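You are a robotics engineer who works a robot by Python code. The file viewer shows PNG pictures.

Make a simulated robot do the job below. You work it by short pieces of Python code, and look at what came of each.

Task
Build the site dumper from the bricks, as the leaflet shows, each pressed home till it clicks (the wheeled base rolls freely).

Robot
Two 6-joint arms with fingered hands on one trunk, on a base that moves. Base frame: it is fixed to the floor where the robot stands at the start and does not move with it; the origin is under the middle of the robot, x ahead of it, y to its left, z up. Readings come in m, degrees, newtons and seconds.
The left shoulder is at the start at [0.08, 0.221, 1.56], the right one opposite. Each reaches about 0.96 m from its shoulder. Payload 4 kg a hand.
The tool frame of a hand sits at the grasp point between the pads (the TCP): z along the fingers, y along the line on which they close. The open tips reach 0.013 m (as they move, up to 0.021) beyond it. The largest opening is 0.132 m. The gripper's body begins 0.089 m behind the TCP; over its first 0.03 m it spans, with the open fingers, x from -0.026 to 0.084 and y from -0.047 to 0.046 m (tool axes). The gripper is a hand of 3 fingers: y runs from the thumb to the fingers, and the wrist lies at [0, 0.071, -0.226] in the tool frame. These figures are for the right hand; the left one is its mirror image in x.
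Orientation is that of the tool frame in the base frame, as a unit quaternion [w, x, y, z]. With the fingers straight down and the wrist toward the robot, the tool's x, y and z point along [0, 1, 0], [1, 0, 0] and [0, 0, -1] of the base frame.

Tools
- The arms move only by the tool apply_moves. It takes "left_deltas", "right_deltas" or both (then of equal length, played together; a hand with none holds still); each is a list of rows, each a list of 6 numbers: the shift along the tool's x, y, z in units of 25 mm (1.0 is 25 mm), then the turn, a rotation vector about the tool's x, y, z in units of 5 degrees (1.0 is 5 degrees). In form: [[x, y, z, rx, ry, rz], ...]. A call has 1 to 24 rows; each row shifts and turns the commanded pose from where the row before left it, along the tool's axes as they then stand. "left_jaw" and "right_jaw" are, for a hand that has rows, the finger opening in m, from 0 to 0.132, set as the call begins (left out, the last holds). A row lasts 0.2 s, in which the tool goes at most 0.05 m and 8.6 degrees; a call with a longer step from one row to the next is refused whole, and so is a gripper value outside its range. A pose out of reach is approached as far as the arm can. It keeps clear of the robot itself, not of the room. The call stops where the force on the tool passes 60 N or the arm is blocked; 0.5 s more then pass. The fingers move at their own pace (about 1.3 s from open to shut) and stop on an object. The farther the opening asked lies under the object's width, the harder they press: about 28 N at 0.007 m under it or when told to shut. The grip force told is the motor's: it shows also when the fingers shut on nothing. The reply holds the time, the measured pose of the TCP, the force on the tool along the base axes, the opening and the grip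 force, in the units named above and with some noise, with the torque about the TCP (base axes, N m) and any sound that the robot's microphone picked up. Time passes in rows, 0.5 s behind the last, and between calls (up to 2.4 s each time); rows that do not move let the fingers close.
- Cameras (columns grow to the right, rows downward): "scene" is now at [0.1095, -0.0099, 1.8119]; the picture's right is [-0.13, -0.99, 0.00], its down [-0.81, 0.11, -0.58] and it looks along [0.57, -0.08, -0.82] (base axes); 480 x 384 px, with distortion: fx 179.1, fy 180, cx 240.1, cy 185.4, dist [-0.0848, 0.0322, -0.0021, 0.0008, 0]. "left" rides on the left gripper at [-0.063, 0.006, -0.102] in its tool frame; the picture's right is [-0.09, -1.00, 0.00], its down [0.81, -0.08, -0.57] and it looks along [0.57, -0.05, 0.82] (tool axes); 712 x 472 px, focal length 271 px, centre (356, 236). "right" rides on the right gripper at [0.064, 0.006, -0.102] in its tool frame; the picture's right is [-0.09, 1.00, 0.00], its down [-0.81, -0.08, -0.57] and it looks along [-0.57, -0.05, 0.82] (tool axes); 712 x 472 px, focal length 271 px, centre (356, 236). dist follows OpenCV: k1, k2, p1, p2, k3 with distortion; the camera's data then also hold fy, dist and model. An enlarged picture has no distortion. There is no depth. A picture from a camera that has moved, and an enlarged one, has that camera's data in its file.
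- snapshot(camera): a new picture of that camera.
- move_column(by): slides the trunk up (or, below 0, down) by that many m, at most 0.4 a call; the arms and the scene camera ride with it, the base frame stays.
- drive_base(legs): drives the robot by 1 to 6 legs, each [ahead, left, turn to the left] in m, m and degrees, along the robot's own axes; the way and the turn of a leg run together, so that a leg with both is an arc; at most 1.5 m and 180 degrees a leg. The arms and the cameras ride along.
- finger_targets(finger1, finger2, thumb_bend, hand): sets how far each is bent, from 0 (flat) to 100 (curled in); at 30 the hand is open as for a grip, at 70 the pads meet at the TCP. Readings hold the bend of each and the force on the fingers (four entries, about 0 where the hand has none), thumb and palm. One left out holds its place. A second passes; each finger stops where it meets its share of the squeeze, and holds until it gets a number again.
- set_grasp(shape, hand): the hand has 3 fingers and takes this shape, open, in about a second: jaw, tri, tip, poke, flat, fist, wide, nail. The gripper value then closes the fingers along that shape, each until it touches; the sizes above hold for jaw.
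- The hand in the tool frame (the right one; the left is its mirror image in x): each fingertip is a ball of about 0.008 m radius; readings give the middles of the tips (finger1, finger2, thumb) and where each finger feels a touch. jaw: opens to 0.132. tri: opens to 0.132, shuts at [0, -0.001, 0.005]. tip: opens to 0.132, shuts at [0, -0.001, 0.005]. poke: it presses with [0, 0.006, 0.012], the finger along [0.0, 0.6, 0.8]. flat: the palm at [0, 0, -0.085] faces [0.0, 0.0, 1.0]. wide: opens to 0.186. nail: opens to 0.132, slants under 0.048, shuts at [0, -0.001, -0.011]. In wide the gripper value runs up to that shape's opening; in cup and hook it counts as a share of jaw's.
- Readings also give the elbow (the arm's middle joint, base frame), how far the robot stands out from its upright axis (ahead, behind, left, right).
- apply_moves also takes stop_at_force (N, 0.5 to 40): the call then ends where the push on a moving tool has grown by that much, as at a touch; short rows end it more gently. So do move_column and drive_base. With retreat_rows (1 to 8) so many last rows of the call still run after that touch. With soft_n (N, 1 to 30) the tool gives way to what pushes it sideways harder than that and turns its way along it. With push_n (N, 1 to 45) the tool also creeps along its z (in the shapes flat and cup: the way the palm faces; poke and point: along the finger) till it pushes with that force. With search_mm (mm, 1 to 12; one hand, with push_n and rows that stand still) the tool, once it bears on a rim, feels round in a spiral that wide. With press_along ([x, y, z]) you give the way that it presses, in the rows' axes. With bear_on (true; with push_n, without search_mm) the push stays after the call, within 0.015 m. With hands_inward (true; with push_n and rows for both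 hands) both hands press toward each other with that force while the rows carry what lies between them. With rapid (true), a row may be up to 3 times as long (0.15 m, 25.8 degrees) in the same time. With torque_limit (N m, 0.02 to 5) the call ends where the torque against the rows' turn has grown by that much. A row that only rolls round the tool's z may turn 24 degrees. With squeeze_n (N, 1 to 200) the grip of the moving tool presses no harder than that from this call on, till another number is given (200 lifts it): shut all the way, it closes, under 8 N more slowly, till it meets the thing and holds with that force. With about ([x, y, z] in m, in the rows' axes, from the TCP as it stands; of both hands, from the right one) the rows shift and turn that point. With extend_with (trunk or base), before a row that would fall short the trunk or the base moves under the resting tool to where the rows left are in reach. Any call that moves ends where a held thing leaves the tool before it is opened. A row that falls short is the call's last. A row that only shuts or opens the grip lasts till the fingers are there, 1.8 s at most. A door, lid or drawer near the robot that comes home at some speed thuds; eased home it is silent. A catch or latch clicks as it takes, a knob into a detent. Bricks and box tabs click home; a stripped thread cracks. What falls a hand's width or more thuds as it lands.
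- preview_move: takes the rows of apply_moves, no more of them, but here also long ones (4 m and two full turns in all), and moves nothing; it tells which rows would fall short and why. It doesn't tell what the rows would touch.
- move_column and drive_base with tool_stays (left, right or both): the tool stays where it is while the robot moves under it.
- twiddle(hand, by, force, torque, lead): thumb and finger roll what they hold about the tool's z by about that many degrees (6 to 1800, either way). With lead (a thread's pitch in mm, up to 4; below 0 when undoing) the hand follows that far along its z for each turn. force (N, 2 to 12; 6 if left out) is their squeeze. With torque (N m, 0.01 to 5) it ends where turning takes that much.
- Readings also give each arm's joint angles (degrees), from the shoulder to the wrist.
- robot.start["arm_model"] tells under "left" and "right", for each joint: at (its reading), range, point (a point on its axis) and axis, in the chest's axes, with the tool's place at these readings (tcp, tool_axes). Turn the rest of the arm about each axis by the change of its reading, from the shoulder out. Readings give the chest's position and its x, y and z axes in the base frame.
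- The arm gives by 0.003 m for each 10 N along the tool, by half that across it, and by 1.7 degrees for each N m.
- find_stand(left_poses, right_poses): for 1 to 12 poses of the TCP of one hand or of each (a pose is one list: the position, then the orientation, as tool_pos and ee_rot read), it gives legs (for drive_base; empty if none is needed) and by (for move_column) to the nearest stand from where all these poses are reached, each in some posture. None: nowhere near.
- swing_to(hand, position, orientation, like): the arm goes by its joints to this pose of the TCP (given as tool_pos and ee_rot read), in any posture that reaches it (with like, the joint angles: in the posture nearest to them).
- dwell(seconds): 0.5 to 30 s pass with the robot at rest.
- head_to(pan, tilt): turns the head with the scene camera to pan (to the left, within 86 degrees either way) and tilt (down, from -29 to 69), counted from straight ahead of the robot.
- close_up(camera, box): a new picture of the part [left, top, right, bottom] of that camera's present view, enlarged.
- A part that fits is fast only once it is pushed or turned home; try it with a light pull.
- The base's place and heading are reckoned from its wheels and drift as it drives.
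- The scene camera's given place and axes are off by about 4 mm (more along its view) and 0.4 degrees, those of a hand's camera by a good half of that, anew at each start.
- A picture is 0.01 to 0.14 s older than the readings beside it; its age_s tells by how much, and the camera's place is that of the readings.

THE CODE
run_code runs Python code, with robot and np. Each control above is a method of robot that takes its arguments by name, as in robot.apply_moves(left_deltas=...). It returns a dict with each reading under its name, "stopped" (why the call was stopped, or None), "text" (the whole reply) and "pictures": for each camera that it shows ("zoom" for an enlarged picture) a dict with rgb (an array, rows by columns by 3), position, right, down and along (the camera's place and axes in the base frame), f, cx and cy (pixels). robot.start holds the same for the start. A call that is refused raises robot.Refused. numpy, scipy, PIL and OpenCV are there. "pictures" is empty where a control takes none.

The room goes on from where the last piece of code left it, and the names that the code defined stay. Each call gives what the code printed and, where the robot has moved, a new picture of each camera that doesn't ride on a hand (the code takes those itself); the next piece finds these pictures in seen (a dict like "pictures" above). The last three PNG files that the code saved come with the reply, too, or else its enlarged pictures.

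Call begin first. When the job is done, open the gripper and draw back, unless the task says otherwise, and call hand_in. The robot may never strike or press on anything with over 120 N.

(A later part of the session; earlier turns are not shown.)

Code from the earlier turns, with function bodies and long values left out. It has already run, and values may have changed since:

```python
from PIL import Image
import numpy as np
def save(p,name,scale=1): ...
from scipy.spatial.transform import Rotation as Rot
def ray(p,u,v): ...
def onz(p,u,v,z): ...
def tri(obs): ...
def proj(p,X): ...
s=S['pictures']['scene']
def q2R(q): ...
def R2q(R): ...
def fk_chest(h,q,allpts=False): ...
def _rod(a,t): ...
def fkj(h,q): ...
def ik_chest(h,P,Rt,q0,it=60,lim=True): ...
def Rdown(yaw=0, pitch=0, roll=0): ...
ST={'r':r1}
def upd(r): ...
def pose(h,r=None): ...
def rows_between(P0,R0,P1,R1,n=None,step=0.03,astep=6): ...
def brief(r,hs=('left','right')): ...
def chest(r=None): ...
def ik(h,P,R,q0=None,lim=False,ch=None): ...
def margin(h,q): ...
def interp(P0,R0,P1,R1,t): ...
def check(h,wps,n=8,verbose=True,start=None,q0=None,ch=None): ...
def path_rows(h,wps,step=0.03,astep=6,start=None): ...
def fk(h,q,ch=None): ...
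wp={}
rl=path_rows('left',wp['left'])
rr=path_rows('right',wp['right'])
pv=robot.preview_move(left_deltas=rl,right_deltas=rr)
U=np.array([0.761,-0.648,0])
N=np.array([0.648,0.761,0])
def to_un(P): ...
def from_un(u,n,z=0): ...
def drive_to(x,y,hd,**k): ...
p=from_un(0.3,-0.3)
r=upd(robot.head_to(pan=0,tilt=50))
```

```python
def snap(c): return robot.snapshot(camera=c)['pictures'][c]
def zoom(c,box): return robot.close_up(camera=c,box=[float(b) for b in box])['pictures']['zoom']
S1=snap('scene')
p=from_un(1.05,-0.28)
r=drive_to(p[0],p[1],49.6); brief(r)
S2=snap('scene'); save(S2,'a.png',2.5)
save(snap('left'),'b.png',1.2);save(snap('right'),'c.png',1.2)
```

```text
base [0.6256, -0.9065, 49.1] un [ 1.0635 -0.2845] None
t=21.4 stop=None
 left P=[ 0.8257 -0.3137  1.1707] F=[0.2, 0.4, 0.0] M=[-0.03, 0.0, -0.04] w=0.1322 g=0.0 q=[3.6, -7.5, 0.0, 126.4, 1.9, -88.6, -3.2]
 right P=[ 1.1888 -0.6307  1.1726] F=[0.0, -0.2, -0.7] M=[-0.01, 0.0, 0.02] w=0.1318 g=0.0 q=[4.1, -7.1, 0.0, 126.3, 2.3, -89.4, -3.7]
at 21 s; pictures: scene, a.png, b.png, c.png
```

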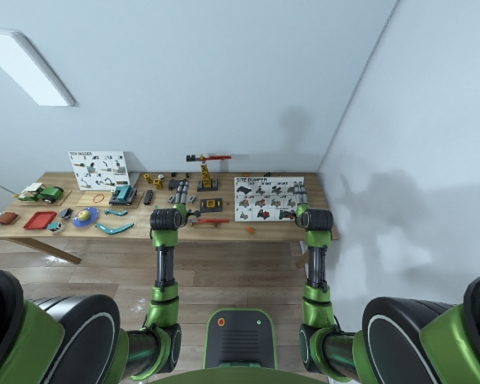

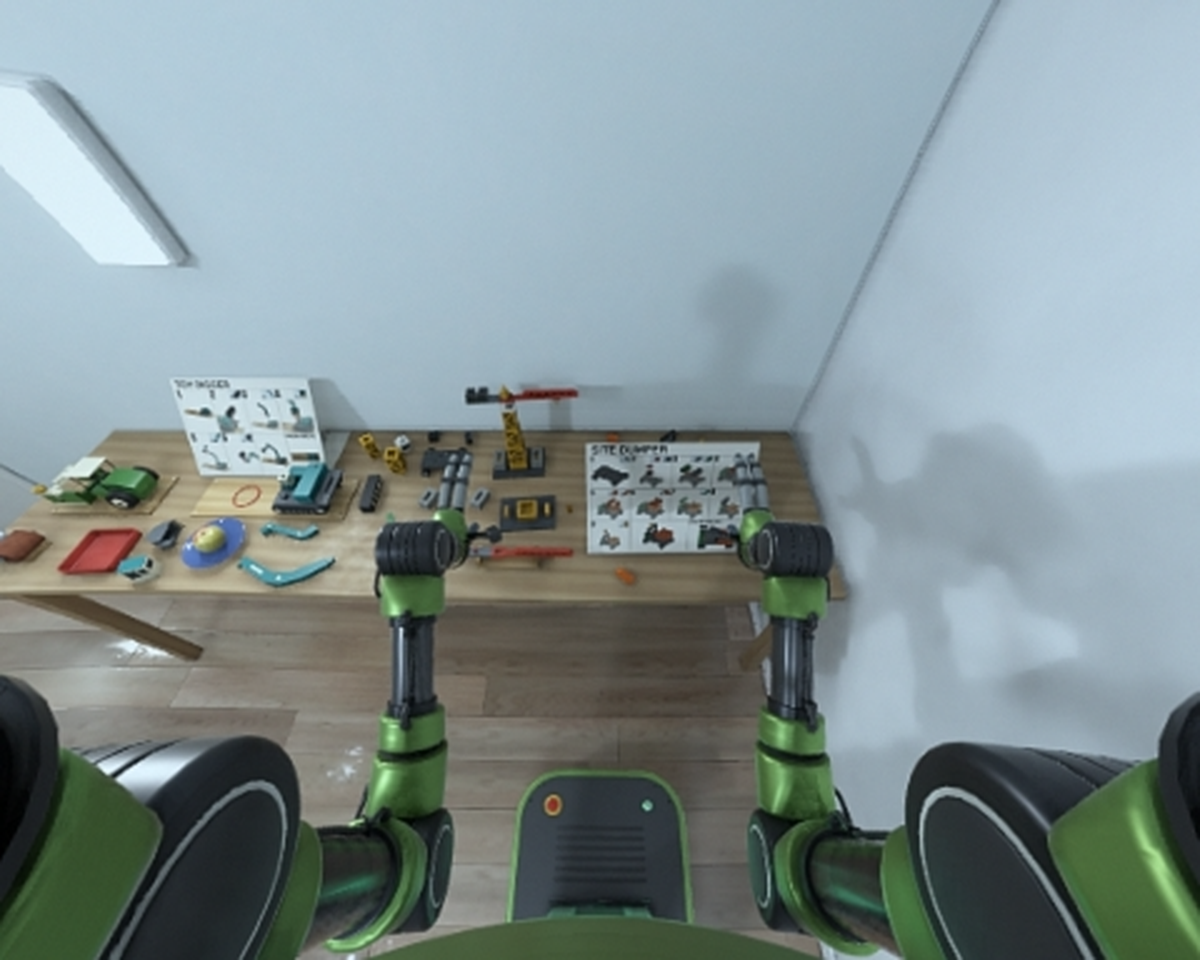

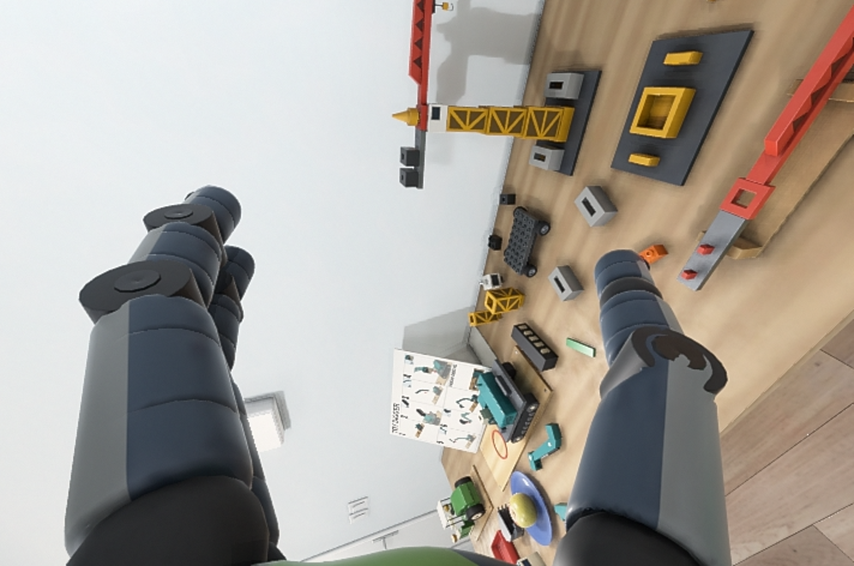

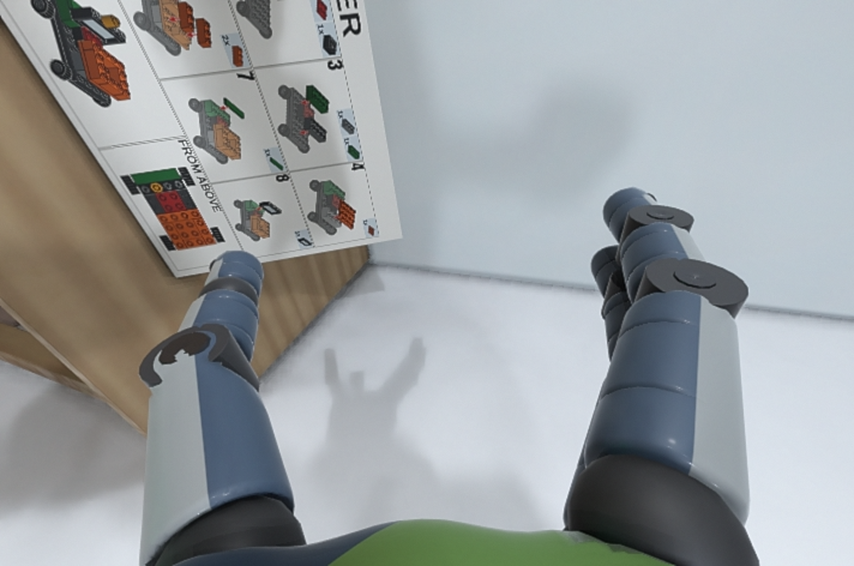

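```python
TH=49.6
RW=Rot.from_euler('z',-TH,degrees=True).as_matrix()   # base->W
def Wp(p):
    p=dict(p)
    for k in ('position','right','down','along'): p[k]=RW@np.array(p[k])
    return p
def pose(h,r=None):
    r=r or ST['r']; return RW@np.array(r[h+'_tool_pos']),RW@q2R(r[h+'_ee_rot'])
def chest(r=None):
    r=r or ST['r']; return RW@np.array(r['chest position']),RW@np.array(r['chest axes']).T
def snap(c): return Wp(robot.snapshot(camera=c)['pictures'][c])
def zoom(c,box): return Wp(robot.close_up(camera=c,box=[float(b) for b in box])['pictures']['zoom'])
def baseW():
    x,y,h=ST['r']['robot x, y, heading']; p=RW@np.array([x,y,0]); return np.array([p[0],p[1],h-TH])
def driveW(X,Y,hd=0,**k):
    p=RW.T@np.array([X,Y,0]); r=drive_to(p[0],p[1],hd+TH,**k); print('baseW',baseW()); return r
def brief(r,hs=('left','right')):
    s='t=%.1f stop=%s'%(r['clock'],r['stopped'])
    for h in hs:
        s+='\n %s P=%s F=%s M=%s w=%.4f g=%.1f q=%s'%(h,pose(h,r)[0],(RW@np.array(r[h+'_contact_force'])).round(1),(RW@np.array(r[h+'_moment'])).round(2),r[h+'_grip_width'],r[h+'_grasp_force'],r[h+'_joint angles'])
    known=('clock','left_','right_','trunk travel','robot x','stands out','chest ','head pan','left joints allow','right joints allow')
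    ex=[l for l in r['text'].split('\n') if not l.startswith(known)]
    if ex: s+='\n  >> '+' | '.join(ex)
    print(s)
S0w,S1w,S2w=Wp(s),Wp(S1),Wp(S2)
print('TL',tri([(S0w,630/2.5,319/2.5),(S1w,351,172),(S2w,585/2.5,443/2.5)]))
print('TR',tri([(S0w,695/2.5,254/2.5),(S1w,412,171),(S2w,759/2.5,442/2.5)]))
print('BL',tri([(S0w,668/2.5,405/2.5),(S1w,343,214),(S2w,588/2.5,553/2.5)]))
print('crane tip',tri([(S0w,577/2.5,301/2.5),(S1w,338,153),(S2w,577/2.5,393/2.5)]))
for u,v in ((100,593),(600,599),(845,598),(115,431),(500,431),(792,431)): print(onz(S2w,u/2.5,v/2.5,0.75))
print(baseW(),chest()); brief(ST['r'])
Z=zoom('scene',[228,170,312,230]);save(Z,'a.png',2)
```

```text
TL (array([ 0.5652, -1.0389,  1.0135]), [0.005097651088347657, 0.006708738987671009, 0.0021164234365408366])
TR (array([ 0.5638, -1.4672,  1.011 ]), [0.005116167051708869, 0.0061136708595119355, 0.0030318305569180487])
BL (array([ 0.4097, -1.041 ,  0.7496]), [0.007066805745265785, 0.008062013977889585, 0.0018705449524643316])
crane tip (array([ 0.7344, -1.0149,  1.0252]), [0.004499562807543144, 0.005186312321019531, 0.0013193972624159908])
[0.2891 0.2442 0.75  ]
[ 0.2811 -1.0703  0.75  ]
[ 0.269  -1.6941  0.75  ]
[0.8823 0.6337 0.75  ]
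[ 0.8652 -0.743   0.75  ]
[ 0.8557 -1.721   0.75  ]
[-0.2849 -1.0639 -0.5   ] (array([-0.2809, -1.0653,  1.5598]), array([[ 1.    ,  0.0107,  0.0015],
       [-0.0107,  1.    , -0.0005],
       [-0.0016,  0.0006,  1.    ]]))
t=21.4 stop=None
 left P=[ 0.2963 -0.8321  1.1707] F=[0.4 0.1 0. ] M=[-0.02  0.02 -0.04] w=0.1322 g=0.0 q=[3.6, -7.5, 0.0, 126.4, 1.9, -88.6, -3.2]
 right P=[ 0.2902 -1.3141  1.1726] F=[-0.2 -0.1 -0.7] M=[-0.01  0.01  0.02] w=0.1318 g=0.0 q=[4.1, -7.1, 0.0, 126.3, 2.3, -89.4, -3.7]
at 21 s; pictures: a.png
```

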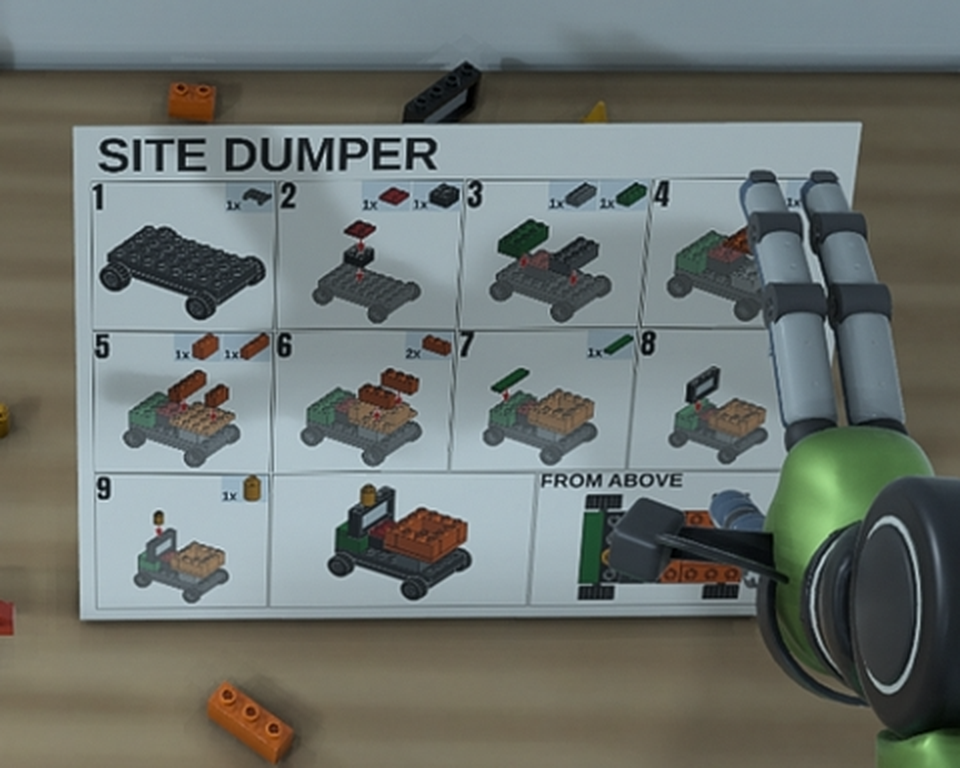

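```python
def cam_in_tool(h):
    p=snap(h); P,Rr=pose(h)
    return Rr.T@(p['position']-P), Rr.T@np.array([p['right'],p['down'],p['along']]).T
CAM={h:cam_in_tool(h) for h in ('left','right')}
print(CAM)
def look_pose(h,cpos,tgt,roll):
    a=np.array(tgt,float)-np.array(cpos,float);a/=np.linalg.norm(a)
    ref=np.array([0,-1.,0]) if abs(a[1])<0.9 else np.array([1.,0,0])
    rt=ref-a*(ref@a);rt/=np.linalg.norm(rt);dn=np.cross(a,rt)
    Rc=np.array([rt,dn,a]).T@Rot.from_euler('z',roll,degrees=True).as_matrix()
    Rt=Rc@CAM[h][1].T; u_,_,vt=np.linalg.svd(Rt);Rt=u_@vt
    return np.array(cpos)-Rt@CAM[h][0],Rt
for roll in range(-180,180,30):
    P,Rt=look_pose('right',[0.229,-1.253,1.034],[0.487,-1.253,0.881],roll)
    w,e,q=check('right',[(P,Rt)],verbose=False)
    print(roll,P,'z',Rt[:,2],'margin %.0f err %.3f'%(w,e),q.round(0))
```

```text
{'left': (array([-0.0637,  0.0056, -0.1021]), array([[-0.0927,  0.8137,  0.5738],
       [-0.9957, -0.0765, -0.0523],
       [ 0.0013, -0.5762,  0.8173]])), 'right': (array([ 0.0643,  0.0057, -0.0999]), array([[-0.0944, -0.8148, -0.5721],
       [ 0.9955, -0.0783, -0.053 ],
       [-0.0015, -0.5745,  0.8184]]))}
-180 [ 0.3289 -1.2528  0.9695] z [ 0.411  -0.0016 -0.9117] margin 23 err 0.000 [-14.  11.   0.  81. -46. -79. -69.]
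-150 [ 0.3293 -1.2505  0.9701] z [ 0.4498  0.2859 -0.8461] margin 25 err 0.000 [ -5.  11.   0.  84. -22. -83. -62.]
-120 [ 0.3302 -1.249   0.9716] z [ 0.5568  0.4968 -0.6657] margin 25 err 0.000 [  4.   9.   0.  83.   2. -82. -53.]
-90 [ 0.3313 -1.2485  0.9736] z [ 0.7032  0.5745 -0.4188] margin 25 err 0.000 [ 11.   7.   0.  79.  26. -77. -47.]
-60 [ 0.3325 -1.2492  0.9755] z [ 0.8498  0.4983 -0.1716] margin 26 err 0.000 [ 15.   5.   0.  71.  52. -70. -43.]
-30 [ 0.3333 -1.2509  0.9768] z [0.9574 0.2886 0.0098] margin 26 err 0.000 [ 14.   3.   0.  62.  81. -62. -43.]
0 [ 0.3335 -1.2532  0.9773] z [0.9971 0.0016 0.0767] margin 26 err 0.000 [  6.   3.   0.  54. 117. -55. -49.]
30 [ 0.3332 -1.2555  0.9767] z [ 0.9582 -0.2859  0.0111] margin 3 err 0.000 [ -7.   3.   0.  49. 161. -53. -59.]
60 [ 0.3323 -1.257   0.9752] z [ 0.8512 -0.4968 -0.1692] margin -38 err 0.000 [-18.   5.   0.  50. 202. -55. -67.]
90 [ 0.3311 -1.2575  0.9732] z [ 0.7048 -0.5745 -0.4161] margin -72 err 0.000 [-25.   7.   0.  57. 236. -60. -72.]
120 [ 0.33   -1.2568  0.9713] z [ 0.5582 -0.4983 -0.6634] margin 22 err 0.000 [-25.   9.   0.  66. -95. -66. -75.]
150 [ 0.3292 -1.2551  0.9699] z [ 0.4506 -0.2886 -0.8448] margin 22 err 0.000 [-21.  10.   0.  74. -70. -73. -74.]
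at 21 s; pictures: none, as the robot has not moved
```

```python
def move(h,wps,step=0.03,astep=6,jaw=None,quiet=False,prev=True,**kw):
    rows=path_rows(h,wps,step,astep)
    r=None
    for i in range(0,len(rows),24):
        ch=rows[i:i+24]
        if prev:
            pv=robot.preview_move(**{h+'_deltas':ch})
            if 'every row is in reach' not in pv['text']:
                print('PREVIEW FAIL',pv['text']); raise RuntimeError('preview')
        k=dict(kw); k[h+'_deltas']=ch
        if jaw is not None:k[h+'_jaw']=jaw
        r=upd(robot.apply_moves(**k))
        if r['stopped'] or 'out of reach' in r['text']:
            brief(r,(h,)); return r
    if not quiet: brief(r,(h,))
    return r
def perr(h,P,Rt):
    p,Rr=pose(h); return (p-P)*1000,np.degrees(Rot.from_matrix(Rr@Rt.T).as_rotvec())
P,Rt=look_pose('right',[0.229,-1.253,1.034],[0.487,-1.253,0.881],-180)
move('right',[(P,Rt)]); print(perr('right',P,Rt))
LF=snap('right'); Image.fromarray(LF['rgb'][::-1,::-1]).resize((1424,944),Image.LANCZOS).save('a.png')
```

```text
t=25.6 stop=None
 right P=[ 0.3295 -1.2525  0.9699] F=[-0.2 -0.4 -0.3] M=[-0.01  0.02 -0.04] w=0.1318 g=0.0 q=[-14.3, 10.1, 0.0, 82.3, -46.5, -79.5, -69.2]
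(array([0.6227, 0.2995, 0.4201]), array([-0.2131, -0.1576, -0.0821]))
at 26 s; pictures: scene, a.png
```

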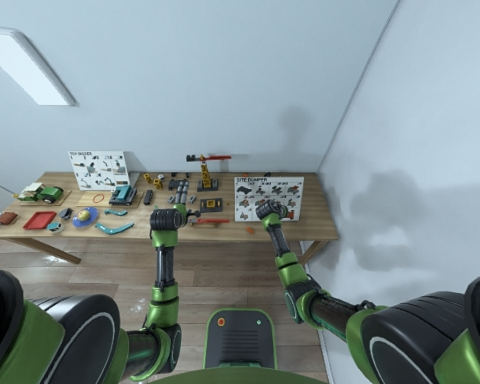

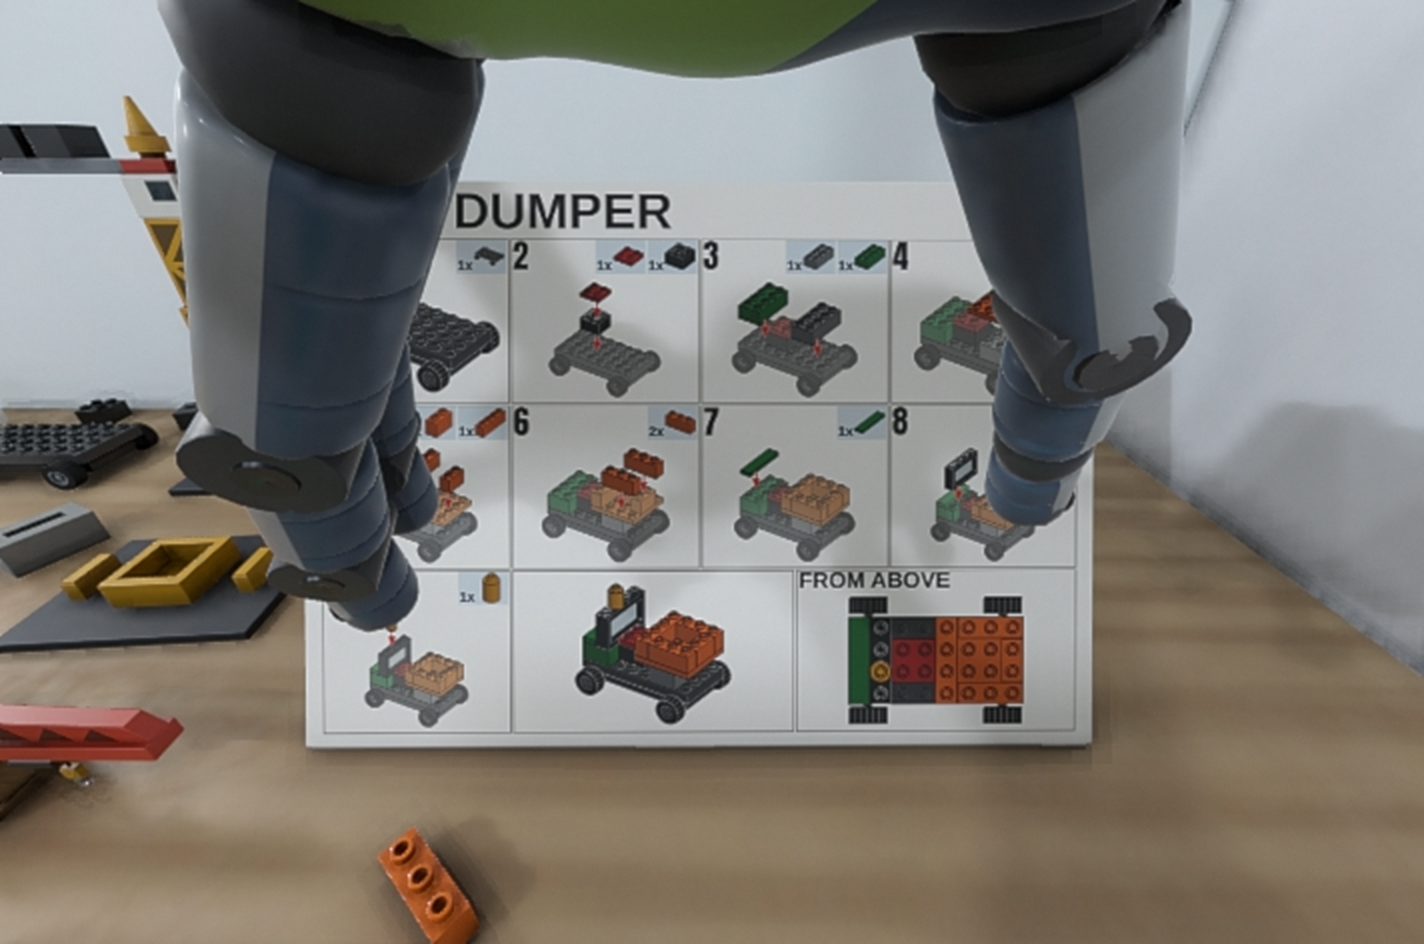

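```python
r=upd(robot.set_grasp(shape='wide',hand='right'))
LF=snap('right')
def zflip(box2):  # box in the flipped 2x picture
    l,t,r_,b=[x/2 for x in box2]
    z=zoom('right',[712-r_,472-b,712-l,472-t]); return z,Image.fromarray(z['rgb'][::-1,::-1])
PAN={}
bx={1:(320,236,514,404),2:(508,236,704,404),3:(698,236,894,404),4:(886,236,1080,404),5:(320,400,514,570),6:(508,400,704,570),7:(698,400,894,570),8:(886,400,1080,570),9:(320,566,514,736),10:(540,566,770,736),11:(810,566,1060,736)}
for k,b in bx.items(): PAN[k]=zflip(b)
print(PAN[1][1].size)
def grid(ims,cols,name,scale=1):
    ims=[i.resize((int(i.width*scale),int(i.height*scale)),Image.LANCZOS) for i in ims]
    w=max(i.width for i in ims);h=max(i.height for i in ims);rows=(len(ims)+cols-1)//cols
    G=Image.new('RGB',(w*cols,h*rows))
    for k,i in enumerate(ims):G.paste(i,((k%cols)*w,(k//cols)*h))
    G.save(name)
grid([PAN[k][1] for k in (1,2,3,4)],2,'a.png',1.2)
grid([PAN[k][1] for k in (5,6,7,8)],2,'b.png',1.2)
grid([PAN[k][1] for k in (9,10,11)],2,'c.png',1.2)
```

```text
(712, 472)
at 27 s; pictures: scene, a.png, b.png, c.png
```

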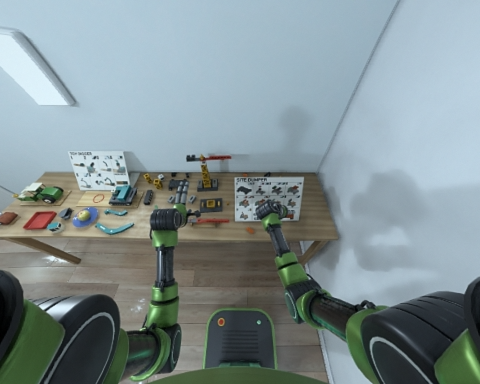

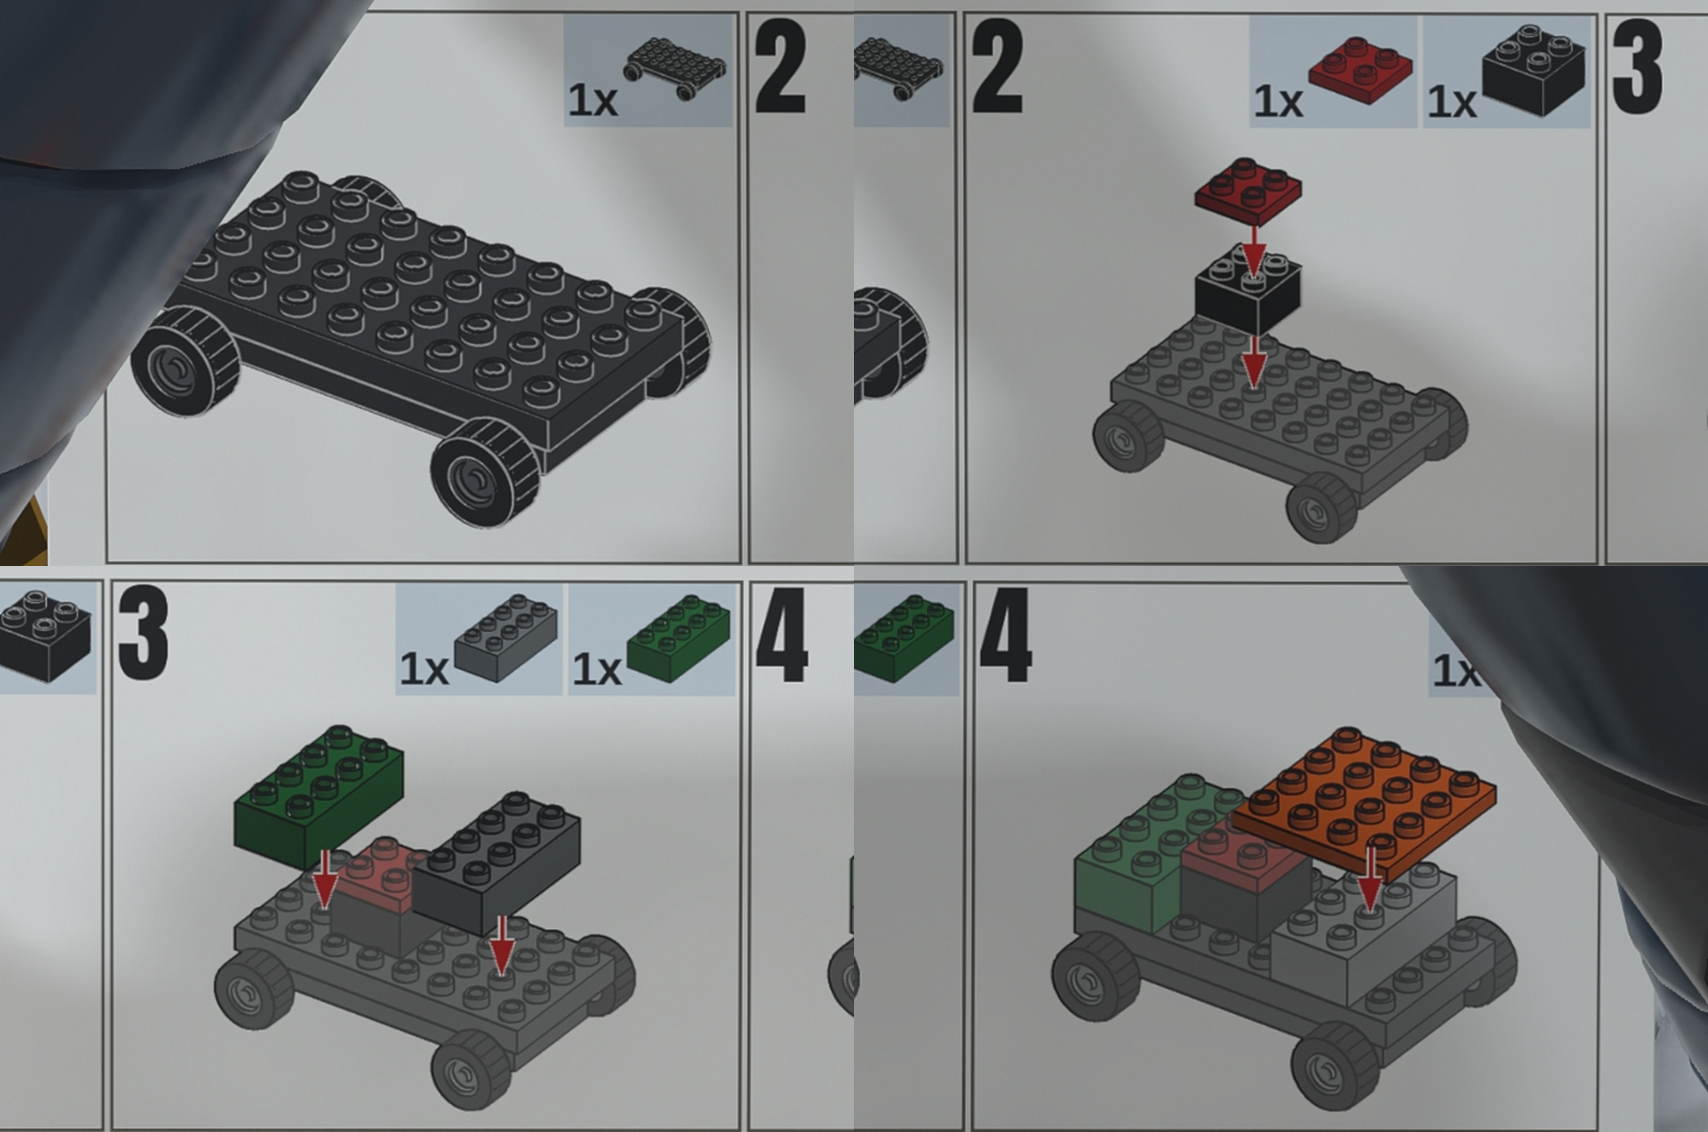

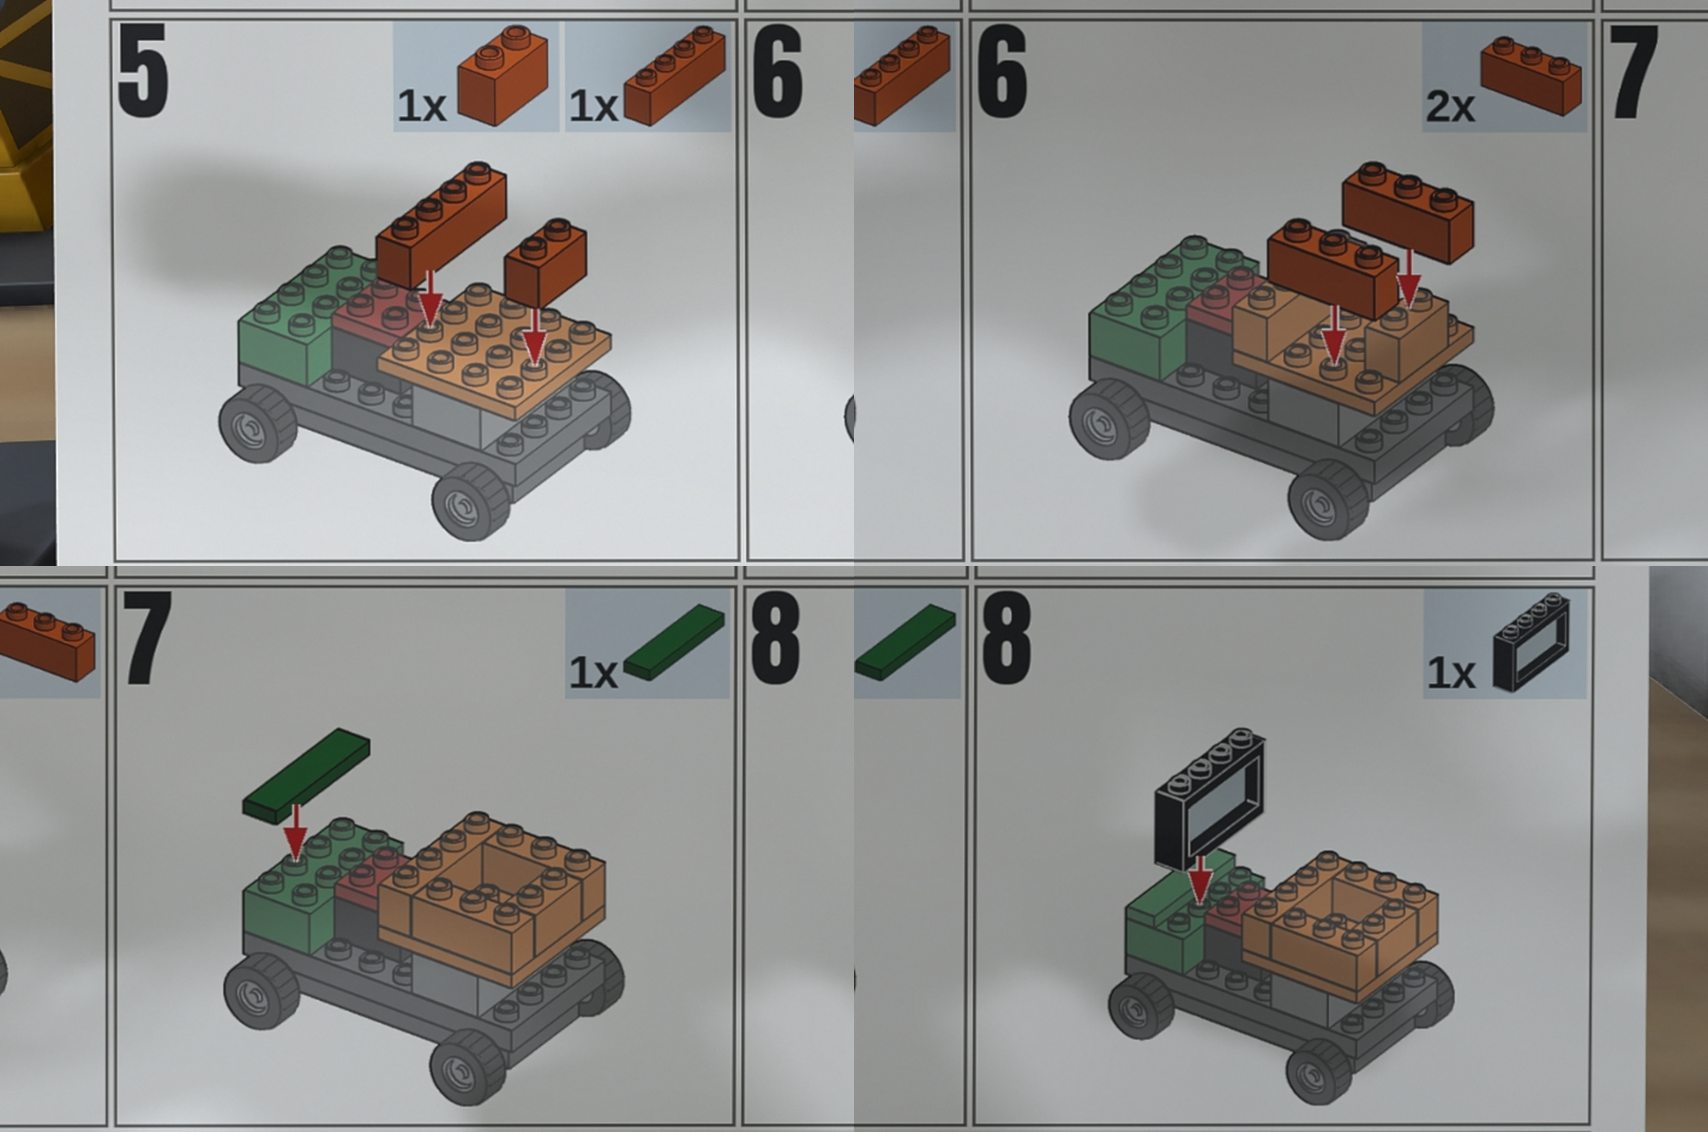

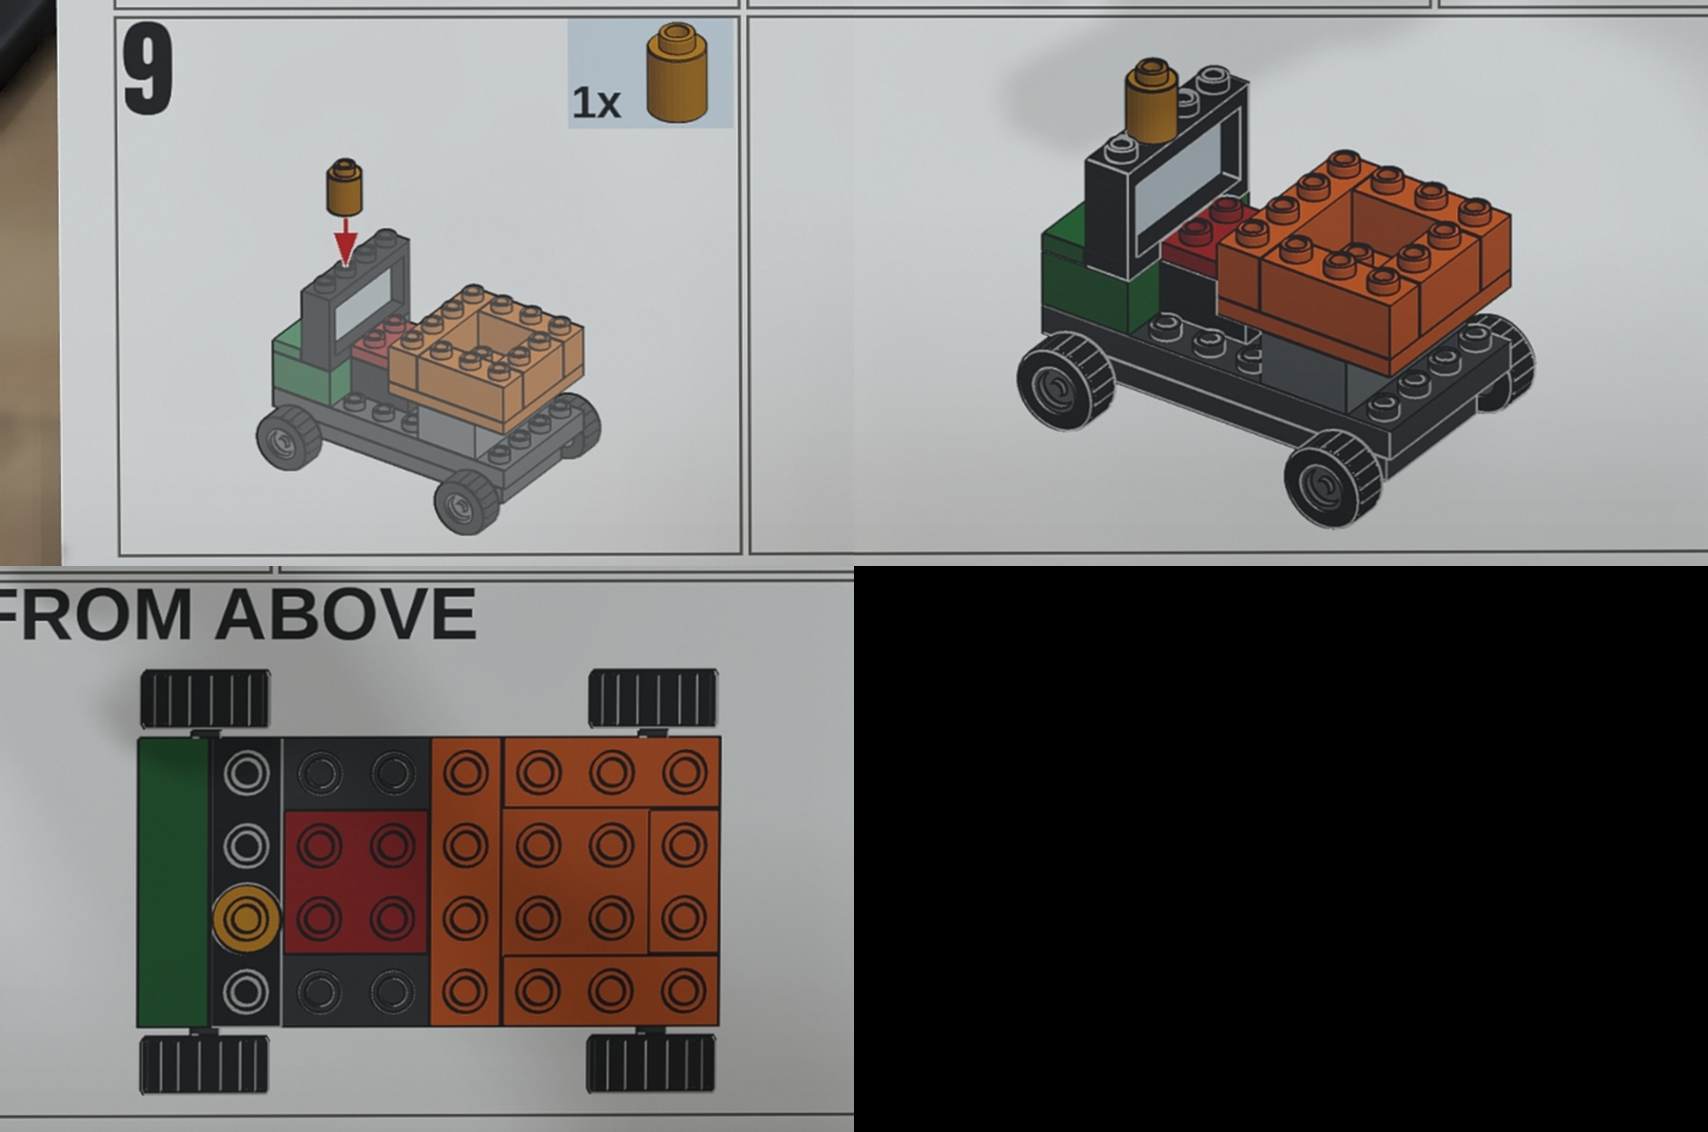

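```python
r=upd(robot.set_grasp(shape='jaw',hand='right'))
def best_look(h,cpos,tgt,rolls=range(-180,180,15),verbose=True,via=[]):
    out=[]
    for roll in rolls:
        P,Rt=look_pose(h,cpos,tgt,roll)
        w,e,q=check(h,via+[(P,Rt)],verbose=False,n=5)
        if e<1e-3 and w>3:
            out.append((roll,P,Rt,w))
            if verbose: print(roll,P,'z',Rt[:,2],'margin %.0f'%w,q.round(0))
    return out
Rh=Rdown(0,70)
move('right',[([0.29,-1.28,1.2],Rh)])
r=driveW(-0.02,-1.06)
brief(r)
r=upd(robot.head_to(pan=0,tilt=60))
S3=snap('scene'); save(S3,'a.png',2.5)
o=best_look('right',[0.62,-1.25,1.28],[0.72,-1.25,0.75])
```

```text
t=32.3 stop=None
 right P=[ 0.2923 -1.2804  1.1991] F=[-0.5 -0.3  0.4] M=[ 0.03 -0.01  0.  ] w=0.1319 g=0.1 q=[-1.7, -5.1, 0.0, 129.2, -0.7, -94.2, 0.7]
base [0.7943, -0.6975, 49.1] un [ 1.0564 -0.0161] None
baseW [-0.0164 -1.057  -0.5   ]
t=34.5 stop=None
 left P=[ 0.5561 -0.8267  1.1727] F=[0.  0.1 0. ] M=[ 0.03 -0.02  0.  ] w=0.1322 g=0.0 q=[3.6, -7.6, 0.0, 126.5, 1.9, -88.6, -3.2]
 right P=[ 0.5561 -1.2766  1.1999] F=[ 0.3  0.5 -1.3] M=[-0.03  0.02  0.01] w=0.1319 g=0.1 q=[-1.5, -5.3, 0.0, 129.4, -0.2, -94.1, 0.8]
-30 [ 0.646  -1.2479  1.164 ] z [ 0.6399  0.2886 -0.7122] margin 6 [  10.   20.    0.   95.   53. -106.   46.]
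-15 [ 0.6464 -1.249   1.164 ] z [ 0.6967  0.1502 -0.7015] margin 13 [  8.  15.   0. 101.  50. -94.  58.]
0 [ 0.6465 -1.2502  1.164 ] z [ 0.7163  0.0016 -0.6978] margin 18 [  5.  12.   0. 106.  44. -83.  71.]
15 [ 0.6463 -1.2514  1.164 ] z [ 0.6975 -0.1472 -0.7013] margin 21 [  0.   9.   0. 108.  34. -71.  85.]
30 [ 0.6458 -1.2525  1.1639] z [ 0.6414 -0.2859 -0.7119] margin 22 [ -5.   9.   0. 109.  20. -63. 103.]
45 [ 0.645  -1.2534  1.1638] z [ 0.552  -0.4051 -0.7288] margin 23 [ -9.  10.   0. 108.   3. -59. 124.]
60 [ 0.6441 -1.254   1.1636] z [ 0.4354 -0.4968 -0.7508] margin 23 [-13.  13.   0. 104. -14. -59. 145.]
75 [ 0.643  -1.2544  1.1634] z [ 0.2994 -0.5545 -0.7764] margin 8 [-16.  17.   0.  99. -29. -64. 164.]
at 36 s; pictures: scene, a.png
```

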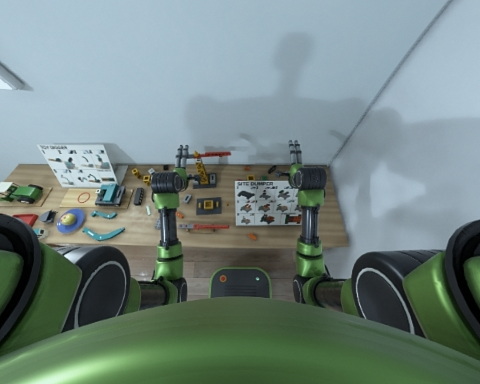

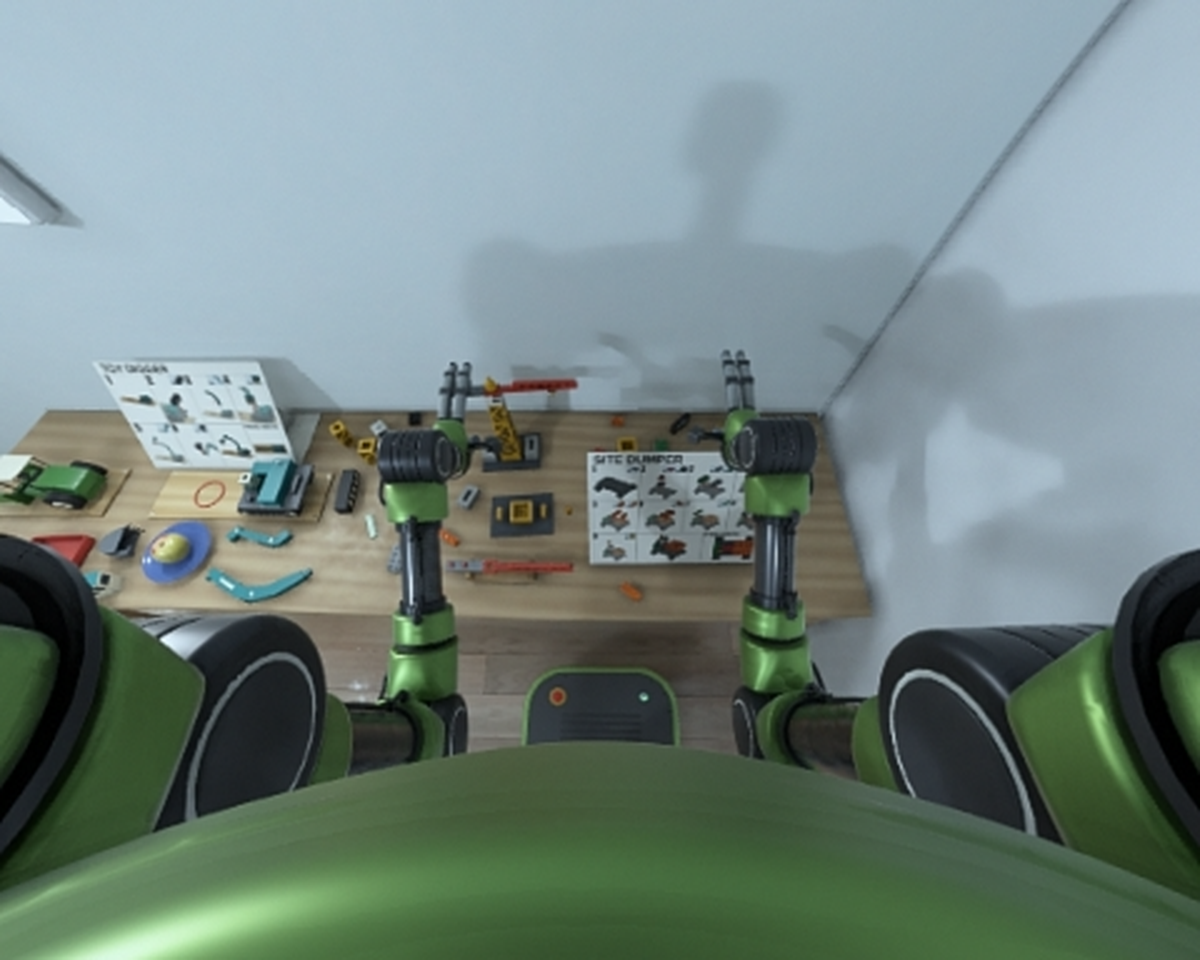

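```python
o=best_look('right',[0.68,-1.27,1.25],[0.70,-1.27,0.75],rolls=[0,15,30])
P,Rt=look_pose('right',[0.68,-1.27,1.25],[0.70,-1.27,0.75],0)
move('right',[(P,Rt)])
V1=snap('right'); save(V1,'a.png',2)
z=zoom('right',[180,120,530,352]); save(z,'b.png',2); V1z=z
```

```text
0 [ 0.6893 -1.2702  1.1314] z [ 0.6068  0.0016 -0.7949] margin 16 [  6.  21.   0.  90.  43. -85.  71.]
15 [ 0.6891 -1.2714  1.1314] z [ 0.5876 -0.1472 -0.7956] margin 20 [  3.  19.   0.  94.  35. -75.  85.]
30 [ 0.6886 -1.2725  1.1314] z [ 0.5307 -0.2859 -0.7979] margin 23 [ -2.  18.   0.  95.  22. -67. 102.]
t=39.2 stop=None
 right P=[ 0.6882 -1.2683  1.13  ] F=[0.1 0.6 1.1] M=[-0.01 -0.01 -0.02] w=0.1319 g=0.0 q=[6.2, 20.4, 0.0, 91.8, 43.6, -86.0, 71.4]
at 39 s; pictures: scene, a.png, b.png
```

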